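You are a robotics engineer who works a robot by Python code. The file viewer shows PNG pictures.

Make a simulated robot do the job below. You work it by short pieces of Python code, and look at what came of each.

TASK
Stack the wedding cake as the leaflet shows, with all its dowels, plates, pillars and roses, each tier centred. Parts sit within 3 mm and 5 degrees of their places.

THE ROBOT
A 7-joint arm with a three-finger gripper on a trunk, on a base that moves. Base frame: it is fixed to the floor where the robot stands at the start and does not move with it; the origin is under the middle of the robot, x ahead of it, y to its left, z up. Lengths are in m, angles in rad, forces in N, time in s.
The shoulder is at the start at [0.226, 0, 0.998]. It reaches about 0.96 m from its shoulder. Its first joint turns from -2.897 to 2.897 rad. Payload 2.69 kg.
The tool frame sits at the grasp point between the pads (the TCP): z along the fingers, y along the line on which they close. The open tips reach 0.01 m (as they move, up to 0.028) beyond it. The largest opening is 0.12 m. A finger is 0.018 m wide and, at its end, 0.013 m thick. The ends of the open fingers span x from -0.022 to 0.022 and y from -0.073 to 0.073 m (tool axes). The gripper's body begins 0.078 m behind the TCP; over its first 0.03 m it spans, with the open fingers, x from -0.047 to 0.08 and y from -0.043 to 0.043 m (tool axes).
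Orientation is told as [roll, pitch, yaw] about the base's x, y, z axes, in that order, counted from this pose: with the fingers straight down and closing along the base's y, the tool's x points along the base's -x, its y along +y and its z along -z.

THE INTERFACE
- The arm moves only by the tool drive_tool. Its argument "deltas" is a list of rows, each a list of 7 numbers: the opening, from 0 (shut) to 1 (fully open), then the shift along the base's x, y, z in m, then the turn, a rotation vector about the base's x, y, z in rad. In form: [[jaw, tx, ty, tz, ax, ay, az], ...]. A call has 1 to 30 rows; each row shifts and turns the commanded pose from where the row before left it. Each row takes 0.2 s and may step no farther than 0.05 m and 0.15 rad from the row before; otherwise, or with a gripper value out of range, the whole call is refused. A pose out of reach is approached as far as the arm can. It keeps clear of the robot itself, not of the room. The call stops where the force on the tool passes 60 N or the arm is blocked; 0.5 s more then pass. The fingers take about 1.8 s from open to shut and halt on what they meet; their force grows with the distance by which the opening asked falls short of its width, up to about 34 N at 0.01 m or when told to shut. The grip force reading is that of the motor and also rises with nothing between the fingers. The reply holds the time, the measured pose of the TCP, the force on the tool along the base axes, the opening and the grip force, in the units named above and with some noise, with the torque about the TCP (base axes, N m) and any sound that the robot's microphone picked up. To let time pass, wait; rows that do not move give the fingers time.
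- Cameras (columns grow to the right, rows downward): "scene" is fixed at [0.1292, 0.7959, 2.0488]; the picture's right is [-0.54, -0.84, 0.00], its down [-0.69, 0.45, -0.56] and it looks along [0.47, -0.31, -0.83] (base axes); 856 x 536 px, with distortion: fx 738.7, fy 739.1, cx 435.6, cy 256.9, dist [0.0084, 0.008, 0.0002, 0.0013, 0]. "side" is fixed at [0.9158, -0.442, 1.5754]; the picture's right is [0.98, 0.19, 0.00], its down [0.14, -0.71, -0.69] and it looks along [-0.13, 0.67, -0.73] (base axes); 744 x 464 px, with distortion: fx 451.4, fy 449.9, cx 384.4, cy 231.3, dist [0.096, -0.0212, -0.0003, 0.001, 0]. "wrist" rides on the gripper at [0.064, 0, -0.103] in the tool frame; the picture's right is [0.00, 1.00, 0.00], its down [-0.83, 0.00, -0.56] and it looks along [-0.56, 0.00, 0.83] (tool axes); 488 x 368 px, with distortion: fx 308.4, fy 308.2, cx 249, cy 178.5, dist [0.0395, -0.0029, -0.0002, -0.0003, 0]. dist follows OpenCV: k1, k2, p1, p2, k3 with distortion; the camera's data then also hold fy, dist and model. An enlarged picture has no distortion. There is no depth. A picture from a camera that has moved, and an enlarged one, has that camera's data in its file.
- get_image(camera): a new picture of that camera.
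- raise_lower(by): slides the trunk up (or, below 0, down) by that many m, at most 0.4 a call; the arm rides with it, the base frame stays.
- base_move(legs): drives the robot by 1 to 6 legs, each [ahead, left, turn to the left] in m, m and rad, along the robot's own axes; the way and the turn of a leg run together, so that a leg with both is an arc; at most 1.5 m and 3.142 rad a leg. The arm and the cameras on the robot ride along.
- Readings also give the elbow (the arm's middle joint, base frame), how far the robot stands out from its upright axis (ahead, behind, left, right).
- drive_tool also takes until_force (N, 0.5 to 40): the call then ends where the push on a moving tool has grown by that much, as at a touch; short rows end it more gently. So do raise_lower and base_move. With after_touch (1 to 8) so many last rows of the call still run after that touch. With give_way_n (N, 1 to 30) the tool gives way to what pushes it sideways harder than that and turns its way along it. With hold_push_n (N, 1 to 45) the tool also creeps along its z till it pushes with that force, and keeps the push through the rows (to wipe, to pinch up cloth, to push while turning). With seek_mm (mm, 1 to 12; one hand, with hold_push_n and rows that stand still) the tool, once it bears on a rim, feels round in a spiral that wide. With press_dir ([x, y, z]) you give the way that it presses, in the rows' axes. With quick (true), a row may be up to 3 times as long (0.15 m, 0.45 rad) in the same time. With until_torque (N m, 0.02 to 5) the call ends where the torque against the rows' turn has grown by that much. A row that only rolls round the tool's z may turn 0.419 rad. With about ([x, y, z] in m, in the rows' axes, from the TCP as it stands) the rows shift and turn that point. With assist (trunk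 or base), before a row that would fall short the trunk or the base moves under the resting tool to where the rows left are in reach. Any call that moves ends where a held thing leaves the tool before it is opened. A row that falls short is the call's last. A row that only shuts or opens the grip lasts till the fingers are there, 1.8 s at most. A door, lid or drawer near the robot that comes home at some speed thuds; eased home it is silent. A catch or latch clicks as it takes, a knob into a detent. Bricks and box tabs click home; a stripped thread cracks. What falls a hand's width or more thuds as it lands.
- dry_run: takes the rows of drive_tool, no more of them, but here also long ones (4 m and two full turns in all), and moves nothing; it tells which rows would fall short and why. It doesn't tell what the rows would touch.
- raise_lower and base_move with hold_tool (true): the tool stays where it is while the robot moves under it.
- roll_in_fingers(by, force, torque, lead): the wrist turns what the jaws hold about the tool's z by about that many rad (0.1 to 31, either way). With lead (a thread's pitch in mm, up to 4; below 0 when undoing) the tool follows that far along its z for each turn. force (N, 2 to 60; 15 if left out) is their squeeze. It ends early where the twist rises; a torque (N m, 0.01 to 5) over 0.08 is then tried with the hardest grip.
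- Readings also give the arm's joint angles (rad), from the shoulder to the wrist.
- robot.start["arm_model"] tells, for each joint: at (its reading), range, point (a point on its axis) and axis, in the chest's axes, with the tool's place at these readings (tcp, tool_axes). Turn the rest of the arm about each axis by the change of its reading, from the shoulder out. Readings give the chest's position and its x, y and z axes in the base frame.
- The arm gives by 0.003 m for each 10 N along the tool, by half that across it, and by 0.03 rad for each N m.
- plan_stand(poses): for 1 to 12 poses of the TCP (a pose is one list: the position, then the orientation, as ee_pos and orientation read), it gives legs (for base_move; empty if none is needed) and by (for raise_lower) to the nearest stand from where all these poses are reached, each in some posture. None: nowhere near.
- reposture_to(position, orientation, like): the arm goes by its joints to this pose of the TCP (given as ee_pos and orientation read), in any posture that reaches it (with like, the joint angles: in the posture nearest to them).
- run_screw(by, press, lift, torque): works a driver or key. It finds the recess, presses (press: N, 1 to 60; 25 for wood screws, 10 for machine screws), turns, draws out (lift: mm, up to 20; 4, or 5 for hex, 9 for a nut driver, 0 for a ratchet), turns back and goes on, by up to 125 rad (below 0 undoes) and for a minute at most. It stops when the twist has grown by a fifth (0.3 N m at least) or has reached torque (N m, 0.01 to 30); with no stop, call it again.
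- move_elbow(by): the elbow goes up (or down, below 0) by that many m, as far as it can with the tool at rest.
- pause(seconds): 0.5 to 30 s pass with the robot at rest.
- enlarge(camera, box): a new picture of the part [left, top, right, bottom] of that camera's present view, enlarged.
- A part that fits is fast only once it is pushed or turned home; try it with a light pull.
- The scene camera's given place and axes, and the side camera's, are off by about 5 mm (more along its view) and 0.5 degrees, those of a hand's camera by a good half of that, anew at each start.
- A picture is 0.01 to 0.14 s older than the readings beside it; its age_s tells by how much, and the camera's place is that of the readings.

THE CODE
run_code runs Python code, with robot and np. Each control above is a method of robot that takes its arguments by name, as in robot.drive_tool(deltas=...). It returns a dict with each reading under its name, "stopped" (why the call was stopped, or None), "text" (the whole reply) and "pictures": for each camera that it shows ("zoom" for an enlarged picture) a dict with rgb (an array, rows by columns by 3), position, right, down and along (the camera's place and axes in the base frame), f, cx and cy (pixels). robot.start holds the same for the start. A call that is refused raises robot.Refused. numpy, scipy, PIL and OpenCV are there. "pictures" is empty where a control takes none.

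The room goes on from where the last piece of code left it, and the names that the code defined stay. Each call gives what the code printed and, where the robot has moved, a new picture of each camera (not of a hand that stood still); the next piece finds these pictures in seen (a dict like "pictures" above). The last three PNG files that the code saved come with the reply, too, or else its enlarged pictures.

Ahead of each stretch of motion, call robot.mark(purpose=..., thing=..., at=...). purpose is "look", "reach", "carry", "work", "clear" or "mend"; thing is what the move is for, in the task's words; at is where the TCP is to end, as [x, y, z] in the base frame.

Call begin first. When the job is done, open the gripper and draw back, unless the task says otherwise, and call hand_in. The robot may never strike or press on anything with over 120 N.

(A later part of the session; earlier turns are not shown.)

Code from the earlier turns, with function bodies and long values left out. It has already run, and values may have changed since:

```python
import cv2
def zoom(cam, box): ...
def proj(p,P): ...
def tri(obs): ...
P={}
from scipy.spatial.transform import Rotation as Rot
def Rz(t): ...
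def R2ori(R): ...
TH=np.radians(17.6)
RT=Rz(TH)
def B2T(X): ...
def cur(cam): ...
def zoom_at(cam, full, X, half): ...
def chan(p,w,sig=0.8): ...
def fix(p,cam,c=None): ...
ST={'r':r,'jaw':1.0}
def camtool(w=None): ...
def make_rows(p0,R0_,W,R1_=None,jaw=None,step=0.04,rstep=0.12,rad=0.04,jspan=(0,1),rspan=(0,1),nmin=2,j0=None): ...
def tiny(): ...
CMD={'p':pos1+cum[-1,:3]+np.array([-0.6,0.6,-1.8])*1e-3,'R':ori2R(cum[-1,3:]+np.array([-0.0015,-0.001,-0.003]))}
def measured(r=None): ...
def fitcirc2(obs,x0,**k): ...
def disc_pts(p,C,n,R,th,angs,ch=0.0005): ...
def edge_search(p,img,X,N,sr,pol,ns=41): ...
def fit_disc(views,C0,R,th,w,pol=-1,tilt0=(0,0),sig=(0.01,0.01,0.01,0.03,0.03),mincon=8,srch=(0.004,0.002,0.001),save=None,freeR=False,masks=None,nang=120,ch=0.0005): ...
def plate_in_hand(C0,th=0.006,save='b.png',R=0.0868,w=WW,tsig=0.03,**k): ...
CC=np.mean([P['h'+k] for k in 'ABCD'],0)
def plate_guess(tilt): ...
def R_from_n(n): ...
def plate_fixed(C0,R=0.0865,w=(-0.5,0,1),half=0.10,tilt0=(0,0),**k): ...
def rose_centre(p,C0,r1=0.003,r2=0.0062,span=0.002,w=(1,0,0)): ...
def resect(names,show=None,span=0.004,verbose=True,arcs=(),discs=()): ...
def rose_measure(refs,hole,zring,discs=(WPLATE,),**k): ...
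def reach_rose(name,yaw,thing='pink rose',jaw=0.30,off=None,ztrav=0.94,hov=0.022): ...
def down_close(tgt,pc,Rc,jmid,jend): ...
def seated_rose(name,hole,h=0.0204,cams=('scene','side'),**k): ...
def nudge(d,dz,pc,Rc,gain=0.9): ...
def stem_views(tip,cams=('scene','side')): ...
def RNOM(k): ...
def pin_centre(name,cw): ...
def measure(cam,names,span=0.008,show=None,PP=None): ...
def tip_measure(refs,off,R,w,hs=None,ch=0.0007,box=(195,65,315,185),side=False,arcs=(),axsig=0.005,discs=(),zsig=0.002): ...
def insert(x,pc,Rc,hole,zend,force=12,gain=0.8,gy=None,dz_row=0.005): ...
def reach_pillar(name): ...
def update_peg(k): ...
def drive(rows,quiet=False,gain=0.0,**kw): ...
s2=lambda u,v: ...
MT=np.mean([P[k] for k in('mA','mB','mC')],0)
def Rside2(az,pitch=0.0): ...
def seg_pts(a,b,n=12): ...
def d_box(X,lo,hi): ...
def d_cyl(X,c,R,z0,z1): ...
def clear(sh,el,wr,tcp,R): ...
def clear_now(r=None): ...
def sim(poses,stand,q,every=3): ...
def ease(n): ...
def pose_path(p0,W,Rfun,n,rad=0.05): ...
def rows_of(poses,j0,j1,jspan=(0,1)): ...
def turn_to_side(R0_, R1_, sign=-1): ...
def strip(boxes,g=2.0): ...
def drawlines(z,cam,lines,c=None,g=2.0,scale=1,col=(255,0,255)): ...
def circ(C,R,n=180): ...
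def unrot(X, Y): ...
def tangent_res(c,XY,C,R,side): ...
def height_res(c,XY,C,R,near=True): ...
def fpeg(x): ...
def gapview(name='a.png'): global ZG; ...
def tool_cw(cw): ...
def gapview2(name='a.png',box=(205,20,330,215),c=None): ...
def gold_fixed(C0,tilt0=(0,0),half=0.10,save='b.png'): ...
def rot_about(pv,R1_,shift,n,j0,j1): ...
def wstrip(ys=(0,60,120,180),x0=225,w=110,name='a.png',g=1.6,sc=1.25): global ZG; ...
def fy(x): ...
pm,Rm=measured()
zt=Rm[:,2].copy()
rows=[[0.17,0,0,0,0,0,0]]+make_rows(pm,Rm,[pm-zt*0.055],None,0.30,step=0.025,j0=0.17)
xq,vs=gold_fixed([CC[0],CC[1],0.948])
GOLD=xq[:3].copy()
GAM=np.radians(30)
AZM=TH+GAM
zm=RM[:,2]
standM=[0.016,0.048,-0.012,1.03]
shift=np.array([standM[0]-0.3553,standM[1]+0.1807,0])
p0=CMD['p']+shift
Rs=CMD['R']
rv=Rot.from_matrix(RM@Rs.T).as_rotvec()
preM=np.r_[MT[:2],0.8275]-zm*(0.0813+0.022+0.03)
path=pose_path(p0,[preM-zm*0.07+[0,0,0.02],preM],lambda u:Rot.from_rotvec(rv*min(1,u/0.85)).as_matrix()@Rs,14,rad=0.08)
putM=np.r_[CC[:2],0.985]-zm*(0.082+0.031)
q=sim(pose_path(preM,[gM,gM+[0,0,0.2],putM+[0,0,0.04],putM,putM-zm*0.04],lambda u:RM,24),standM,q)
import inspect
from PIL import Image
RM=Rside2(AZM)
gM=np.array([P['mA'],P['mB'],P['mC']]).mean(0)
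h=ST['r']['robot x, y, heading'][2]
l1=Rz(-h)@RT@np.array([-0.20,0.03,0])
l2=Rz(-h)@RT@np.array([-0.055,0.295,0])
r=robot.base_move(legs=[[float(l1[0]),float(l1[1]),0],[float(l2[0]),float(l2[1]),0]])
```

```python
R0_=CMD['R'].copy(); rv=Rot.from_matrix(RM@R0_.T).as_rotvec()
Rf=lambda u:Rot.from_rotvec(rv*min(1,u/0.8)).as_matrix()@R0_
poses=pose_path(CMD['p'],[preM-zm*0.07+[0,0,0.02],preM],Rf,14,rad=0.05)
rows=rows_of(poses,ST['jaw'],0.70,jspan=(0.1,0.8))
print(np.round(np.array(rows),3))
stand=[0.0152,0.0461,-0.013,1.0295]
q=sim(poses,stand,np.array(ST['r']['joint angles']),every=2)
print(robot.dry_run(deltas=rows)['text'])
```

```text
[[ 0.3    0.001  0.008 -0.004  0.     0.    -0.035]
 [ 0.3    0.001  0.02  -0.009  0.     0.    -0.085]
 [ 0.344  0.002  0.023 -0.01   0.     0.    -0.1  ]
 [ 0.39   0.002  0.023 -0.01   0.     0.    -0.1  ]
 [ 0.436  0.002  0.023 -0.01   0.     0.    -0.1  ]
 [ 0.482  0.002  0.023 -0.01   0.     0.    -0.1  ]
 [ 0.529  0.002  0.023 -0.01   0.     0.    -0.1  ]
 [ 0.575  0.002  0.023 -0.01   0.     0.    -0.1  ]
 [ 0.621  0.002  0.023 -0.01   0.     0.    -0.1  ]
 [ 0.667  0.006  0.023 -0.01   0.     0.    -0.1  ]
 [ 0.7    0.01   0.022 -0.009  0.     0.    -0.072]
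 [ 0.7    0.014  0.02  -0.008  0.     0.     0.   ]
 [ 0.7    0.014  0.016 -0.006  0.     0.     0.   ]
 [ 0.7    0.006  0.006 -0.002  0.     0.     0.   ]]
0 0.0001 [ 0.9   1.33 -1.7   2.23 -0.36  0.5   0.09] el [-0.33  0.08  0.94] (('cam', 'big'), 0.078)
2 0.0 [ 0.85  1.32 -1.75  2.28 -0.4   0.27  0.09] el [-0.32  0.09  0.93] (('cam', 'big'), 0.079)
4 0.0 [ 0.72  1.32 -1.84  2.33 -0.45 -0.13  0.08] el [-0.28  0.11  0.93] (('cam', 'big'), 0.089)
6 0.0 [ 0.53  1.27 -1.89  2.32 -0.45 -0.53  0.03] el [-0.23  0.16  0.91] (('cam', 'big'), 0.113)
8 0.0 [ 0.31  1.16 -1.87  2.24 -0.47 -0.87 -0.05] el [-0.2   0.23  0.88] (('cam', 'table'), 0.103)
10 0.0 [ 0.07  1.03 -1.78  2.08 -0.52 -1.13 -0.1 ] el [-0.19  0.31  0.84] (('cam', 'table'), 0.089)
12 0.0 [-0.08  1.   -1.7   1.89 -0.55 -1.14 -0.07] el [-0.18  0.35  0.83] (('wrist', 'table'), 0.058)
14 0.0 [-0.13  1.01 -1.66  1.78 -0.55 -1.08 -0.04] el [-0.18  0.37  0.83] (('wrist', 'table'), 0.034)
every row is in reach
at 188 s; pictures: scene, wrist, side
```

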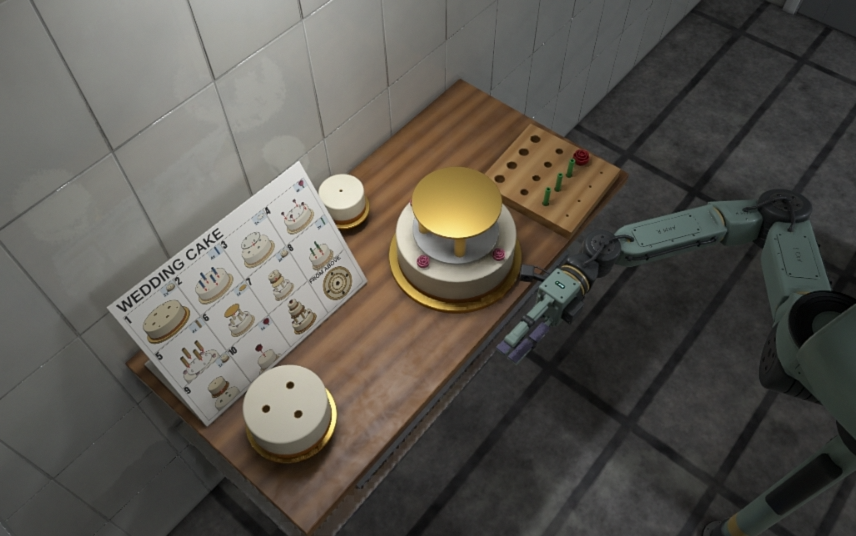

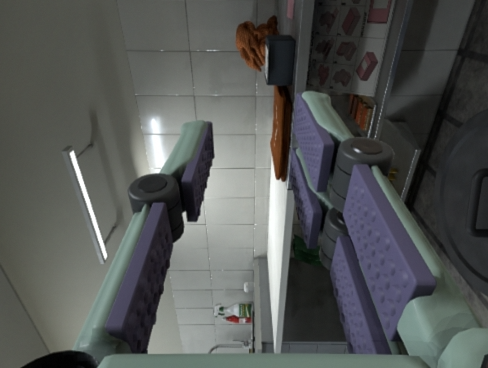

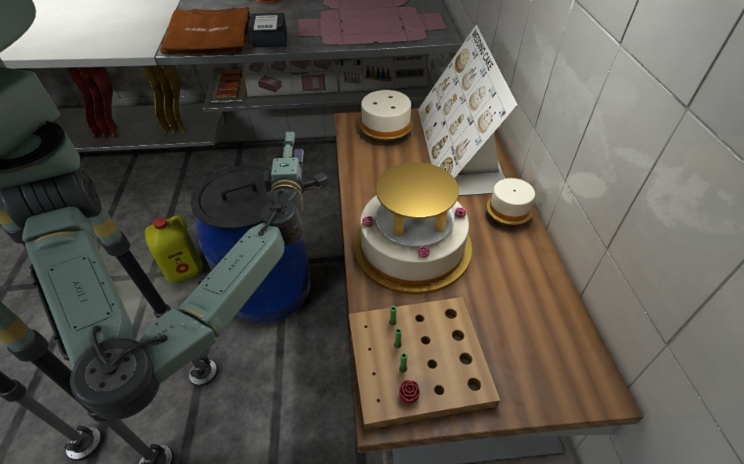

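```python
poses=pose_path(CMD['p'],[preM-zm*0.07+[0,0,0.023],preM+[0,0,0.003]],Rf,14,rad=0.05)
rows=rows_of(poses,ST['jaw'],0.70,jspan=(0.1,0.8))
r=drive(rows); clear_now(); print(camtool()[0], R2ori(camtool()[1]), R2ori(RM), CMD['p'])
```

```text
stopped: None | time=190.9 ee_pos=[0.6083, 0.6342, 0.83] force=[-0.5, 0.3, -0.5] torque=[0.01, -0.01, 0.02] finger_gap=0.0844 finger_force=0.0 joint angles=[-0.117, 1.014, -1.663, 1.785, -0.543, -1.077, -0.037]
   err [-0.3 -0.4 -0.7] [-1.2 -0.3 -3.5]
   elbow [-0.182  0.369  0.836] wrist [-0.162  0.73   0.83 ] clear (('wrist', 'table'), 0.036)
[0.6083 0.6356 0.8296] [-1.5698  0.0028  2.3978] [-1.5708  0.      2.4016] [0.6086 0.6353 0.8305]
at 191 s; pictures: scene, wrist, side
```

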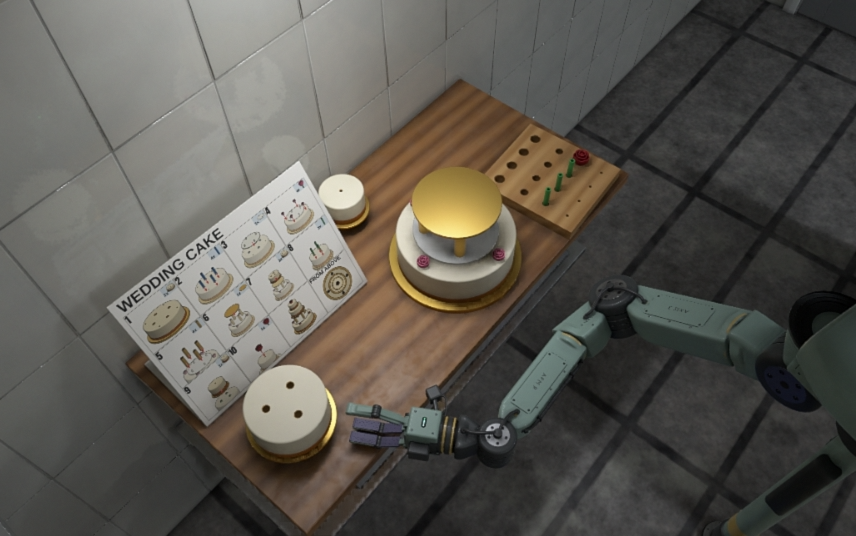

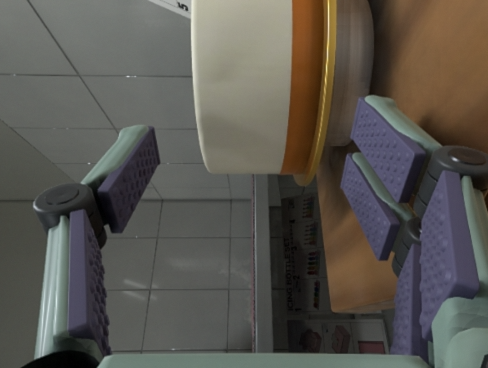

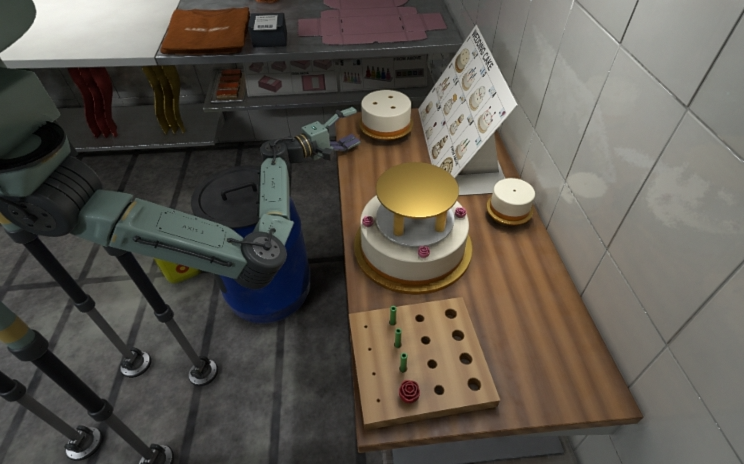

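```python
zw=zoom('wrist',[150,0,430,211]); pw=fix(zw,'wrist'); print(zw['rgb'].shape)
Image.fromarray(zw['rgb'].astype('uint8')).save('a.png')
```

```text
(372, 488, 3)
at 191 s; pictures: a.png
```

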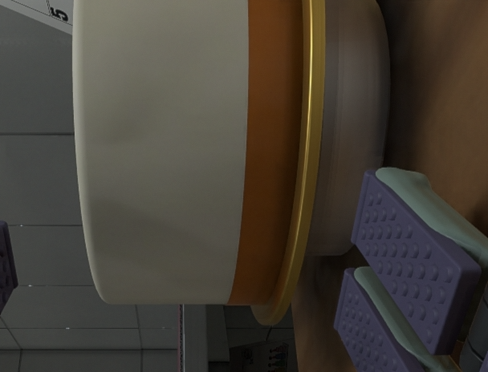

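```python
def arc(C,R,a0,a1,n=40): a=np.linspace(a0,a1,n); return np.array(C)+R*np.stack([np.cos(a),np.sin(a),0*a],1)
def Cz(z,C=None): C=MT if C is None else C; return [C[0],C[1],z]
a0,a1=AZM+np.pi-1.0,AZM+np.pi+1.2
L=[arc(Cz(0.791),0.0813,a0,a1),arc(Cz(0.7955),0.0813,a0,a1),arc(Cz(0.8634),0.0675,a0,a1),arc(Cz(0.858),0.0728,a0,a1),arc(Cz(0.760),0.049,a0,a1),arc(Cz(0.7955),0.0728,a0,a1)]
im=drawlines(zw,'wrist',L,scale=2,g=1.5); Image.fromarray(im).save('a.png')
# heights of the edges along the near side
pc,Rc=camtool()
def edge_z(z,R,w,pol,sr=0.003,zw_=None,C=None,aa=None):
    zw_=zw if zw_ is None else zw_; p=fix(zw_,'wrist'); aa=(AZM+np.pi-0.2,AZM+np.pi+0.7) if aa is None else aa
    X=arc(Cz(z,C),R,*aa,10); N=np.tile([0,0,1.],(len(X),1))
    e,n,ok,con=edge_search(p,chan(zw_,w,0.7),X,N,sr,pol); d=-((proj(p,X)-e)*n).sum(1)
    return np.round(z+d*1e-3,4)[ok],np.round(con)[ok]
print('bottom',edge_z(0.7912,0.0813,(1,0.5,-1.5),1))
print('top',edge_z(0.8634,0.0675,(1,1,0),-1))
print('ribbon',edge_z(0.808,0.0732,(0,0,1),1,sr=0.006))
```

```text
bottom (array([0.7884, 0.7885, 0.7885, 0.7885, 0.7884, 0.7883, 0.7884, 0.7885, 0.7884]), array([31., 33., 34., 34., 36., 47., 56., 60., 51.]))
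top (array([0.8609, 0.8608, 0.8608, 0.8607, 0.8607, 0.8607, 0.8607, 0.8607, 0.8608, 0.8607]), array([136., 129., 140., 135., 153., 152., 156., 159., 166.,  87.]))
ribbon (array([0.8085, 0.8085, 0.8085, 0.8085, 0.8085, 0.8085, 0.8085, 0.8085, 0.8085, 0.8085]), array([58., 58., 60., 64., 67., 71., 73., 73., 78., 77.]))
at 191 s; pictures: a.png
```

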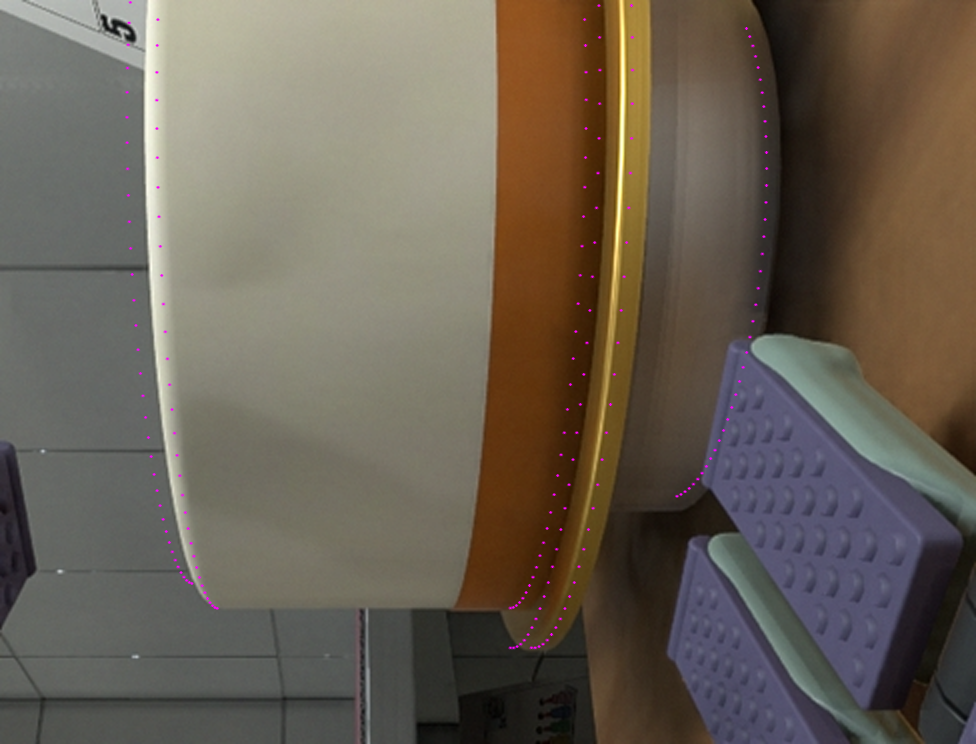

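```python
pc,Rc=camtool(); print((np.array(MT)-pc)[:2]@zm[:2], np.cross(zm,np.array(MT)-pc)[2])
adv=float((np.array(MT)-pc)[:2]@zm[:2]-0.083); dz=-0.0040
j=ST['jaw']
fr=[0.12,0.22,0.26,0.22,0.12,0.06]; fz=[0.4,0.4,0.2,0,0,0]
rows=[[j,float(zm[0]*adv*f),float(zm[1]*adv*f),dz*g,0,0,0] for f,g in zip(fr,fz)]
r=drive(rows,until_force=8); print(camtool()[0])
zw=zoom('wrist',[100,0,440,256]); 
print('bottom',edge_z(0.7885,0.0813,(1,0.5,-1.5),1,aa=(AZM+np.pi+0.4,AZM+np.pi+1.0)))
print('top',edge_z(0.8607,0.0675,(1,1,0),-1,aa=(AZM+np.pi+0.4,AZM+np.pi+1.0)))
tiny()
```

```text
0.13321731447372148 -0.00042757994871781
stopped: None | time=193.4 ee_pos=[0.6424, 0.6717, 0.8268] force=[0.0, 0.3, -0.1] torque=[-0.03, 0.01, 0.01] finger_gap=0.0844 finger_force=0.0 joint angles=[-0.215, 1.052, -1.606, 1.597, -0.529, -0.983, 0.023]
   err [-0.8 -0.4  0. ] [-2.2  1.3 -1.3]
[0.6409 0.6722 0.8263]
bottom (array([0.7883, 0.7883, 0.7883, 0.7883, 0.7883]), array([82., 89., 89., 79., 77.]))
top (array([0.8613, 0.8612, 0.8613, 0.8613, 0.8612, 0.8612, 0.8613, 0.8613]), array([207., 186., 194., 187., 179., 173., 124.,  81.]))
at 193 s; pictures: scene, wrist, side, t.png
```

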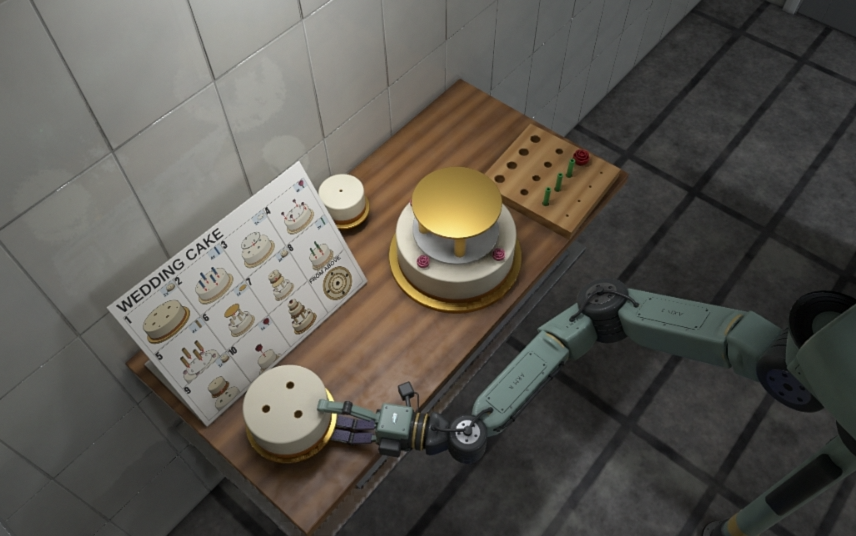

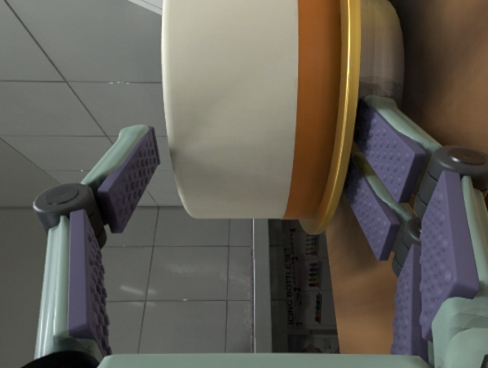

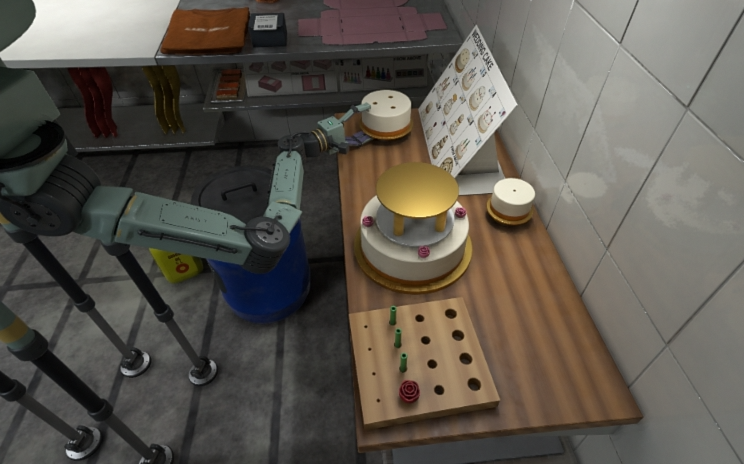

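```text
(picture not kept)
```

```python
zs=zoom_at('scene',fix(cur('scene'),'scene'),np.array(MT)-zm*0.06+[0,0,-0.02],0.06)
pc,Rc=camtool()
tipU=pc+Rc@np.array([0,-0.0422+0.0009,0.022])+[0,0,0.0025]
L=[circ(Cz(0.8634),0.0675),circ(Cz(0.7955),0.0813),[tipU+Rc[:,0]*t for t in np.linspace(-0.009,0.009,10)]]
Image.fromarray(drawlines(zs,'scene',L,g=1.3)).save('a.png'); print((np.array(MT)-tipU)[:2]@zm[:2], np.cross(zm,np.array(MT)-pc)[2])
```

```text
0.06217390403421091 -0.0010472846106511224
at 193 s; pictures: a.png
```

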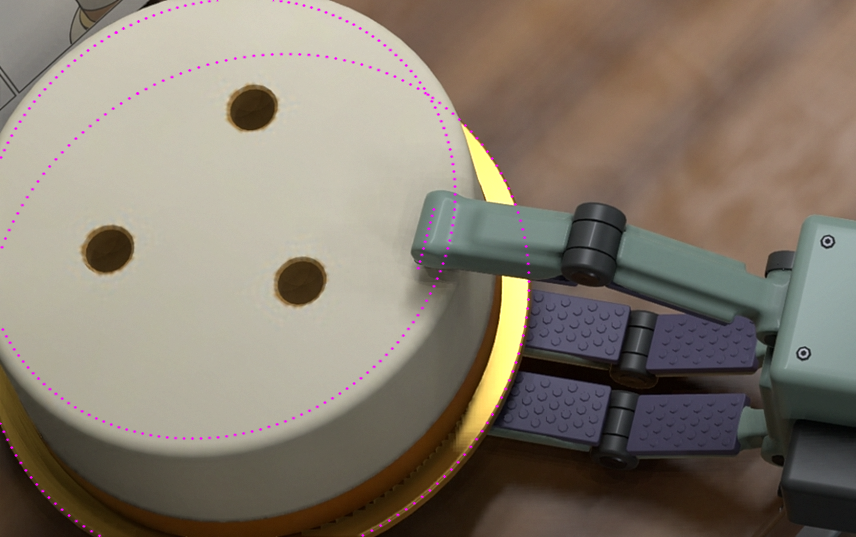

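```python
r=drive([[0.645,float(zm[0]*0.0015),float(zm[1]*0.0015),-0.0006,0,0,0],[0.55,0,0,0,0,0,0]])
print(camtool()[0]); 
m=measure('scene',['mA','mB','mC'],span=0.004)
for k,o in m.items(): print(k,np.round((o['C']-P[k])*1e3,2))
tiny()
```

```text
stopped: None | time=194.8 ee_pos=[0.6425, 0.6735, 0.8255] force=[-1.4, 0.6, -0.6] torque=[-0.07, 0.07, 0.06] finger_gap=0.0704 finger_force=13.8 joint angles=[-0.218, 1.054, -1.604, 1.59, -0.527, -0.977, 0.024]
   err [-0.9  0.3 -0.6] [-2.8  2.5  0.3]
[0.6426 0.674  0.8251]
mA [-0.57  0.42  0.  ]
mB [-0.41  0.47  0.  ]
mC [-0.58  0.35  0.  ]
at 195 s; pictures: scene, wrist, side, t.png
```

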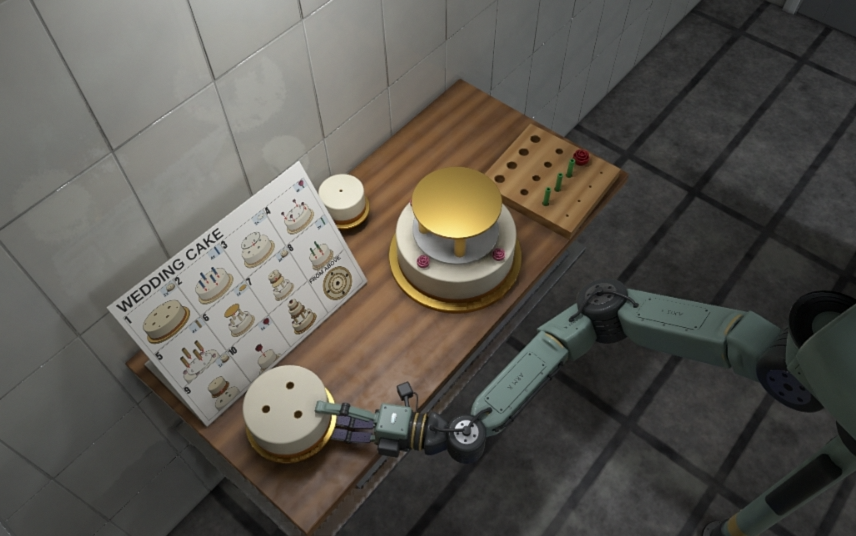

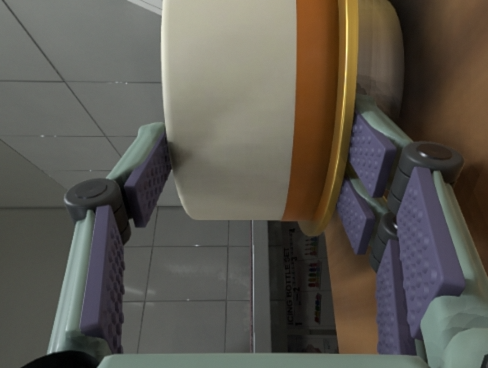

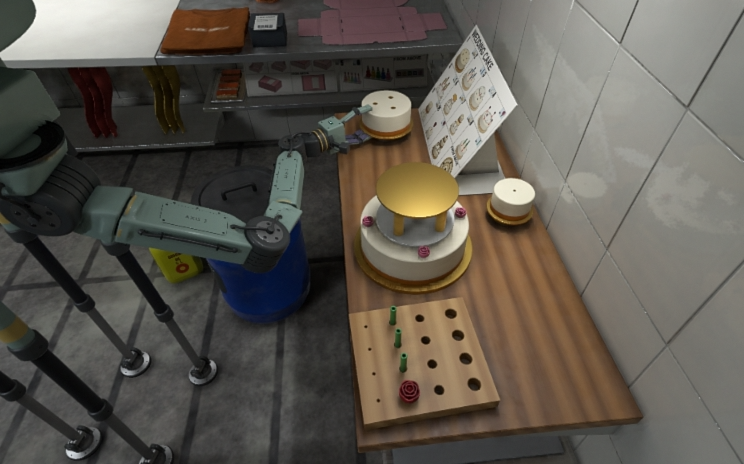

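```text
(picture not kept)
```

```python
robot.mark(purpose='carry',thing='middle tier',at=list(map(float,np.array([CC[0],CC[1],0.985])-zm*0.113)))
r=drive([[0.52,0,0,0,0,0,0],[0.52,0,0,0.003,0,0,0],[0.52,0,0,0.006,0,0,0],[0.52,0,0,0.007,0,0,0],[0.52,0,0,0.004,0,0,0]])
print(camtool()[0],R2ori(camtool()[1]))
print(robot.pause(seconds=0.5)['text'])
```

```text
stopped: None | time=196.5 ee_pos=[0.6424, 0.673, 0.846] force=[0.5, -0.4, -6.5] torque=[-0.34, 0.37, -0.04] finger_gap=0.0702 finger_force=21.0 joint angles=[-0.211, 1.077, -1.583, 1.621, -0.482, -0.986, -0.016]
   err [-0.6 -0.  -0.2] [-3.4  0.7  2.3]
[0.6434 0.6739 0.8455] [-1.5678  0.003   2.4035]
time: 197.0
ee_pos: [0.6426, 0.6732, 0.8464]
orientation: [-1.568, -0.002, 2.405]
force: [-0.6, -0.7, -6.1]
mean force: [0.07, -0.28, -5.68]
torque: [-0.35, 0.33, 0.02]
finger_gap: 0.0702
finger_force: 21.6
joint angles: [-0.213, 1.079, -1.583, 1.621, -0.482, -0.986, -0.016]
elbow: [0.5441, 0.1415, 0.8594]
trunk travel left (down, up): [-0.607, 0.007]
robot x, y, heading: [0.015, 0.0464, -0.013]
stands out: [0.654, 0.306, 0.668, 0.306]
chest position: [0.1394, 0.0466, 1.0299]
chest axes: [[0.9999, -0.0135, -0.0004], [0.0135, 0.9999, -0.0004], [0.0004, 0.0004, 1.0]]
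at 197 s; pictures: scene, wrist, side
```

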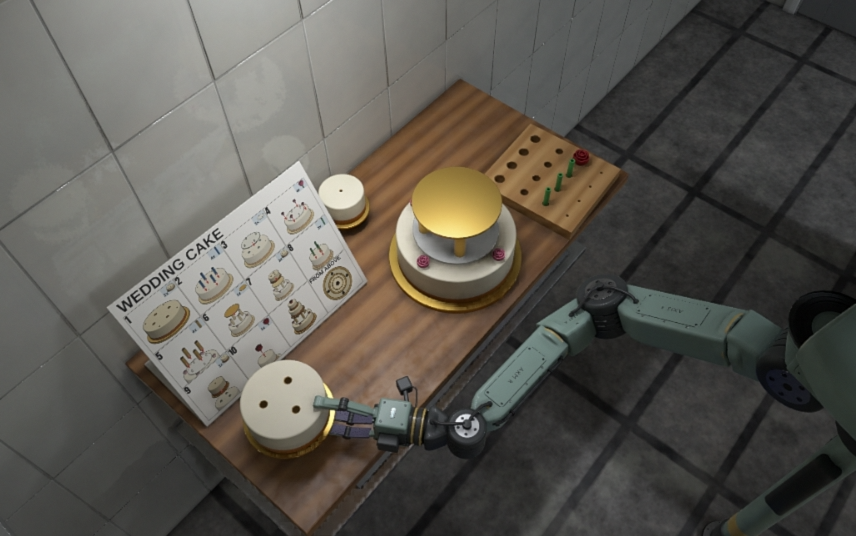

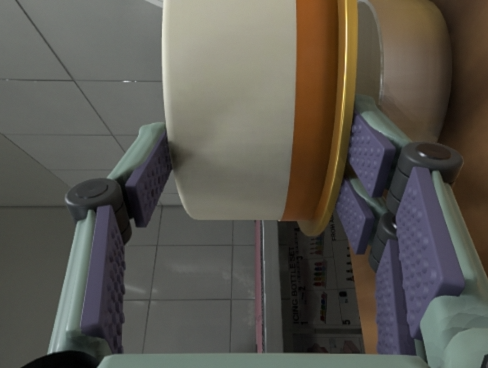

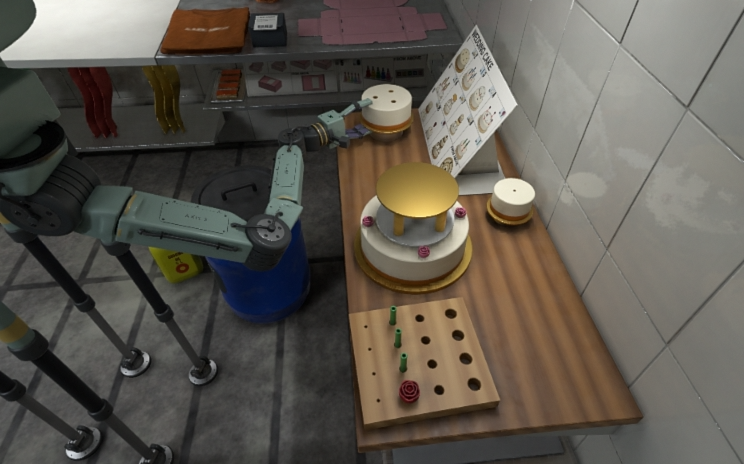

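```python
RM2=Rside2(AZM+np.radians(1.3)); zm2=RM2[:,2].copy()
AIM=(np.array(CC[:2])+np.array(GOLD[:2]))/2
hovM=np.r_[AIM-zm2[:2]*(0.081+0.032),1.004]
p=CMD['p']; R0_=CMD['R'].copy(); rv=Rot.from_matrix(RM2@R0_.T).as_rotvec()
Rf=lambda u:Rot.from_rotvec(rv*u).as_matrix()@R0_
d=hovM-p; d[2]=0
W=[p+[0,0,0.06]+d*0.02,p+d*0.42+[0,0,1.028-p[2]],np.r_[hovM[:2],1.028],hovM]
poses=pose_path(p,W,Rf,24,rad=[0.05,0.08,0.02])
rows=rows_of(poses,0.52,0.52)
print(np.round(np.array(rows)[:,1:4],3).T)
q=sim(poses,stand,np.array(ST['r']['joint angles']),every=3)
print(robot.dry_run(deltas=rows)['text'])
for X,R in poses[::2]: print(np.round(B2T(X+R[:,2]*0.081),3))
```

```text
[[ 0.     0.001  0.003  0.004  0.006  0.006  0.006  0.006  0.006  0.006  0.006  0.007  0.007  0.007  0.007  0.007  0.007  0.007  0.007  0.007  0.007
   0.007  0.004  0.   ]
 [-0.001 -0.005 -0.011 -0.017 -0.021 -0.022 -0.022 -0.022 -0.022 -0.023 -0.024 -0.024 -0.025 -0.025 -0.025 -0.025 -0.025 -0.025 -0.025 -0.025 -0.025
  -0.025 -0.014 -0.   ]
 [ 0.009  0.022  0.023  0.02   0.015  0.014  0.014  0.014  0.014  0.012  0.01   0.008  0.005  0.003  0.001  0.     0.     0.     0.     0.     0.
  -0.    -0.014 -0.009]]
0 0.0001 [-0.23  1.07 -1.58  1.62 -0.49 -1.   -0.02] el [-0.16  0.4   0.86] (('wrist', 'table'), 0.028)
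3 0.0 [-0.17  1.14 -1.54  1.74 -0.36 -1.03 -0.11] el [-0.15  0.38  0.88] (('wrist', 'table'), 0.082)
6 0.0 [ 0.    1.19 -1.52  1.93 -0.24 -1.05 -0.2 ] el [-0.15  0.32  0.9 ] (('elbow', 'tray'), 0.117)
9 0.0 [ 0.19  1.25 -1.49  2.09 -0.11 -1.02 -0.26] el [-0.17  0.26  0.92] (('cam', 'stack'), 0.114)
12 0.0 [ 0.4   1.31 -1.46  2.22  0.02 -0.95 -0.3 ] el [-0.2   0.19  0.94] (('cam', 'stack'), 0.086)
15 0.0 [ 0.64  1.33 -1.47  2.3   0.12 -0.8  -0.33] el [-0.25  0.12  0.95] (('cam', 'stack'), 0.073)
18 0.0 [ 0.88  1.37 -1.49  2.32  0.21 -0.59 -0.36] el [-0.32  0.08  0.96] (('wrist', 'stack'), 0.076)
21 0.0 [ 1.09  1.44 -1.51  2.29  0.3  -0.35 -0.39] el [-0.39  0.05  0.98] (('wrist', 'stack'), 0.092)
24 0.0 [ 1.19  1.43 -1.58  2.25  0.3  -0.21 -0.42] el [-0.43  0.04  0.98] (('wrist', 'stack'), 0.1)
every row is in reach
[0.158 0.914 0.846]
[0.158 0.907 0.877]
[0.156 0.878 0.92 ]
[0.154 0.835 0.949]
[0.152 0.79  0.976]
[0.15  0.744 1.002]
[0.147 0.695 1.02 ]
[0.145 0.643 1.027]
[0.142 0.591 1.028]
[0.14  0.538 1.028]
[0.137 0.486 1.028]
[0.135 0.433 1.028]
[0.134 0.418 1.004]
at 197 s; pictures: scene, wrist, side
```

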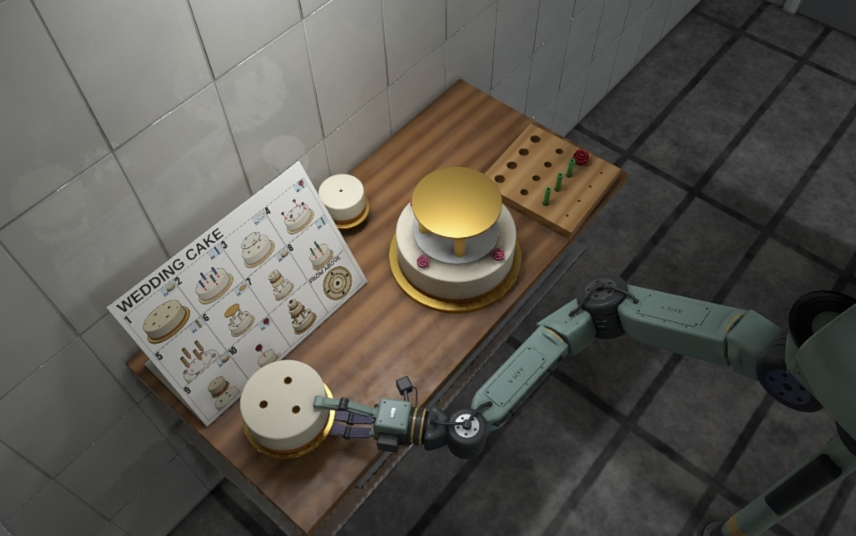

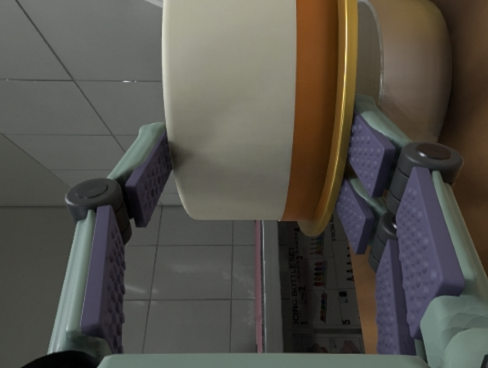

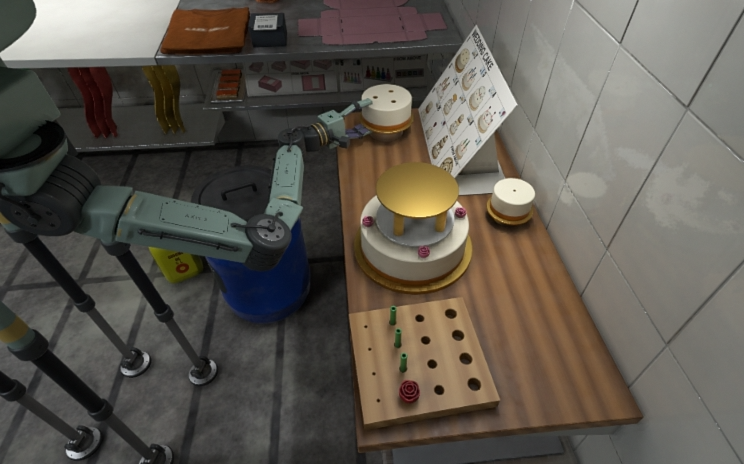

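```python
REF0={c:zoom_at(c,fix(cur(c),c),np.array([CC[0],CC[1],0.90]),0.13) for c in('scene','side')}
xg,_=gold_fixed(np.r_[GOLD[:2],0.9478]); G0=xg.copy()
r=drive(rows); clear_now(); print(camtool()[0],R2ori(camtool()[1]),R2ori(RM2),hovM)
tiny()
```

```text
gold [ 0.847   0.277   0.9476 -0.0021 -0.0033  0.0861] 0.13
stopped: None | time=202.2 ee_pos=[0.7713, 0.1919, 1.0039] force=[0.1, 0.5, -6.4] torque=[-0.37, 0.34, 0.02] finger_gap=0.0702 finger_force=21.4 joint angles=[1.19, 1.44, -1.585, 2.236, 0.243, -0.19, -0.353]
   err [-0.8 -0.2 -0.3] [ 4.7  1.7 -1.8]
   elbow [-0.431  0.043  0.982] wrist [-0.138  0.254  1.003] clear (('wrist', 'stack'), 0.101)
[0.7716 0.1915 1.0035] [-1.5733 -0.0035  2.4223] [-1.5708  0.      2.4243] [0.7722 0.1919 1.004 ]
at 202 s; pictures: scene, wrist, side, b.png, t.png
```

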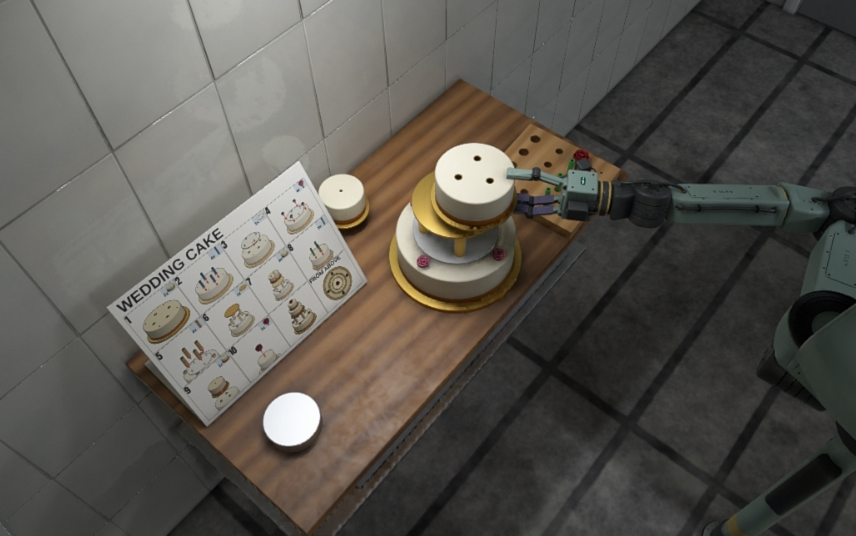

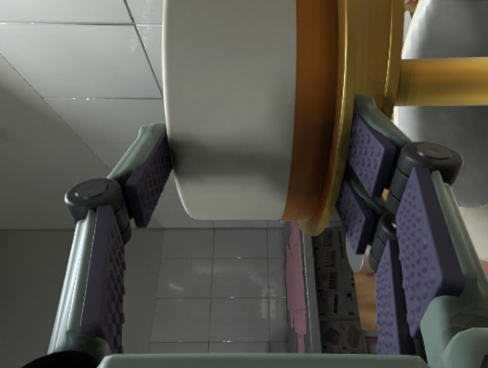

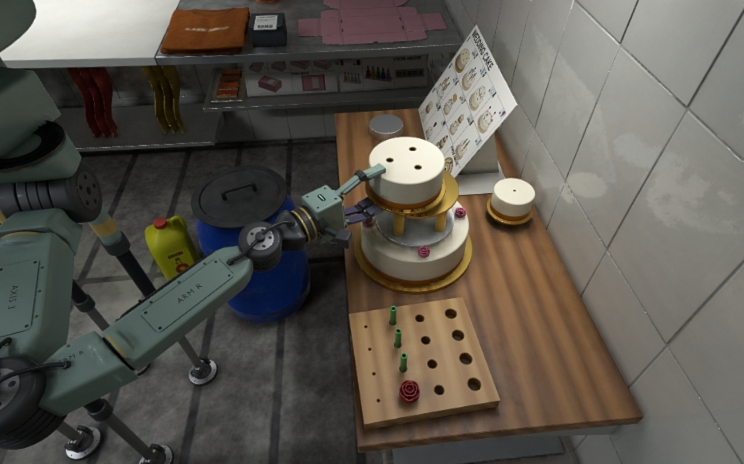

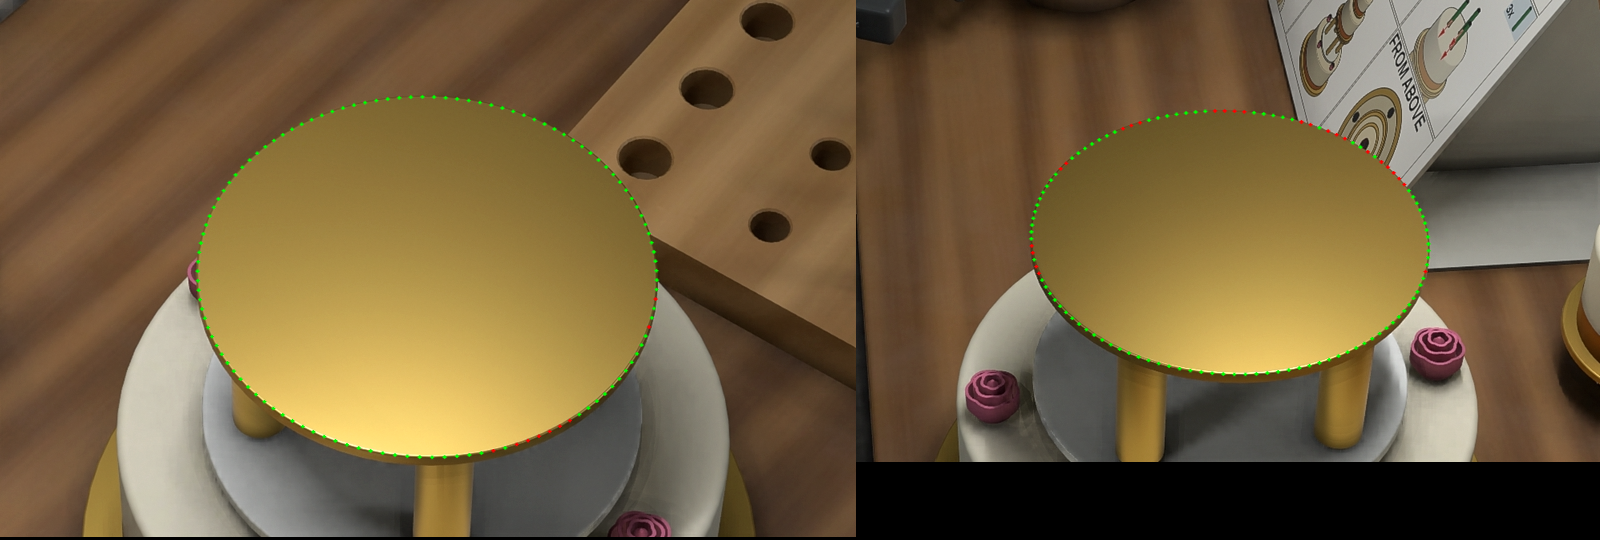

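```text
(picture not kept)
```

```python
MH0={k:P[k]-MT for k in('mA','mB','mC')}; MT0=np.array(MT).copy()
def tier_fixed(C0,yaw=0.0,span=0.005,show=None):
    for k in MH0: P[k]=np.array(C0)+Rz(yaw)@MH0[k]
    ms={c:measure(c,list(MH0),span=span,show=show and f'{c}_h.png') for c in('scene','side')}
    X={}
    for k in MH0:
        obs=[(fix(ms[c][k]['p'],c),*ms[c][k]['uv']) for c in ms if k in ms[c] and ms[c][k]['e']<0.00015]
        if len(obs)==2: X[k],res=tri(obs); P[k]=X[k]; print('  ',k,X[k],np.round(np.array(res)*1e3,2),[round(ms[c][k]['r']*1e3,2) for c in ms])
        else: print('  ',k,'missing',len(obs))
    ya=np.mean([np.angle((X[k]-np.mean([X[j]-Rz(yaw)@MH0[j] for j in X],0))[:2]@[1,1j]/(MH0[k][:2]@[1,1j])) for k in X])
    C=np.mean([X[k]-Rz(ya)@MH0[k] for k in X],0)
    tl=None
    if len(X)==3:
        A=np.array([np.r_[X[k][:2]-C[:2],1] for k in X]); s=np.linalg.solve(A,[X[k][2] for k in X]); tl=(s[:2]@zm2[:2],s[:2]@lat2[:2])
    d=np.r_[C[:2]-AIM,0]; print('tier',C,'yaw',round(np.degrees(ya),2),'along',round(d@zm2*1e3,2),'left',round(d@lat2*1e3,2),'slope',None if tl is None else np.round(tl,4))
    return C,ya
lat2=np.array([-zm2[1],zm2[0],0]); zm2[2]=0
Cm,ym=tier_fixed(np.r_[AIM-zm2[:2]*0.032,1.004+0.036],np.radians(1.3))
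tiny()
```

```text
mA [0.8502 0.2322 1.038 ] [0.06 0.06] [np.float64(7.52), np.float64(7.52)]
   mB [0.7944 0.2439 1.0384] [0.08 0.08] [np.float64(7.51), np.float64(7.54)]
   mC [0.8324 0.2864 1.0383] [0.08 0.08] [np.float64(7.5), np.float64(7.55)]
tier [0.8257 0.2541 1.0382] yaw 1.25 along -30.95 left 0.66 slope [-0.0024  0.0074]
at 202 s; pictures: t.png
```

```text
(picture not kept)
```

```python
Xc=Cm-zm2*0.07+[0,0,-0.04]
zs=zoom_at('scene',fix(cur('scene'),'scene'),Xc,0.06); zd=zoom_at('side',fix(cur('side'),'side'),Xc,0.06)
def box_line(r,z,l0,l1): return [np.r_[(Cm-zm2*r+lat2*t)[:2],z] for t in np.linspace(l0,l1,12)]
zb=Cm[2]-0.0724
L=[box_line(0.0575,Cm[2],-0.009,0.009),box_line(0.0575,Cm[2]+0.010,-0.009,0.009),box_line(0.0575,zb,-0.022,0.022),box_line(0.0575,zb-0.010,-0.022,0.022),circ(G0[:3],0.0865,300)]
a=drawlines(zs,'scene',L,g=1.3); b=drawlines(zd,'side',L,g=1.3)
Image.fromarray(a).save('a.png'); Image.fromarray(cv2.resize(b,None,fx=1.5,fy=1.5,interpolation=cv2.INTER_CUBIC)).save('b.png')
zw=zoom('wrist',[290,60,450,181]); pc,Rc=camtool()
print('tier in tool',Rc.T@(Cm-pc))
L=[circ(G0[:3],0.0865,400),circ(G0[:3]-[0,0,0.005],0.0865,400),circ(Cm-[0,0,0.0724],0.0813,400),box_line(0.0575,zb,-0.022,0.022),box_line(0.0575,zb-0.010,-0.022,0.022)]
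Image.fromarray(drawlines(zw,'wrist',L,g=1.6,scale=2)).save('c.png')
```

```text
tier in tool [-0.0007 -0.0346  0.0828]
at 202 s; pictures: a.png, b.png, c.png
```

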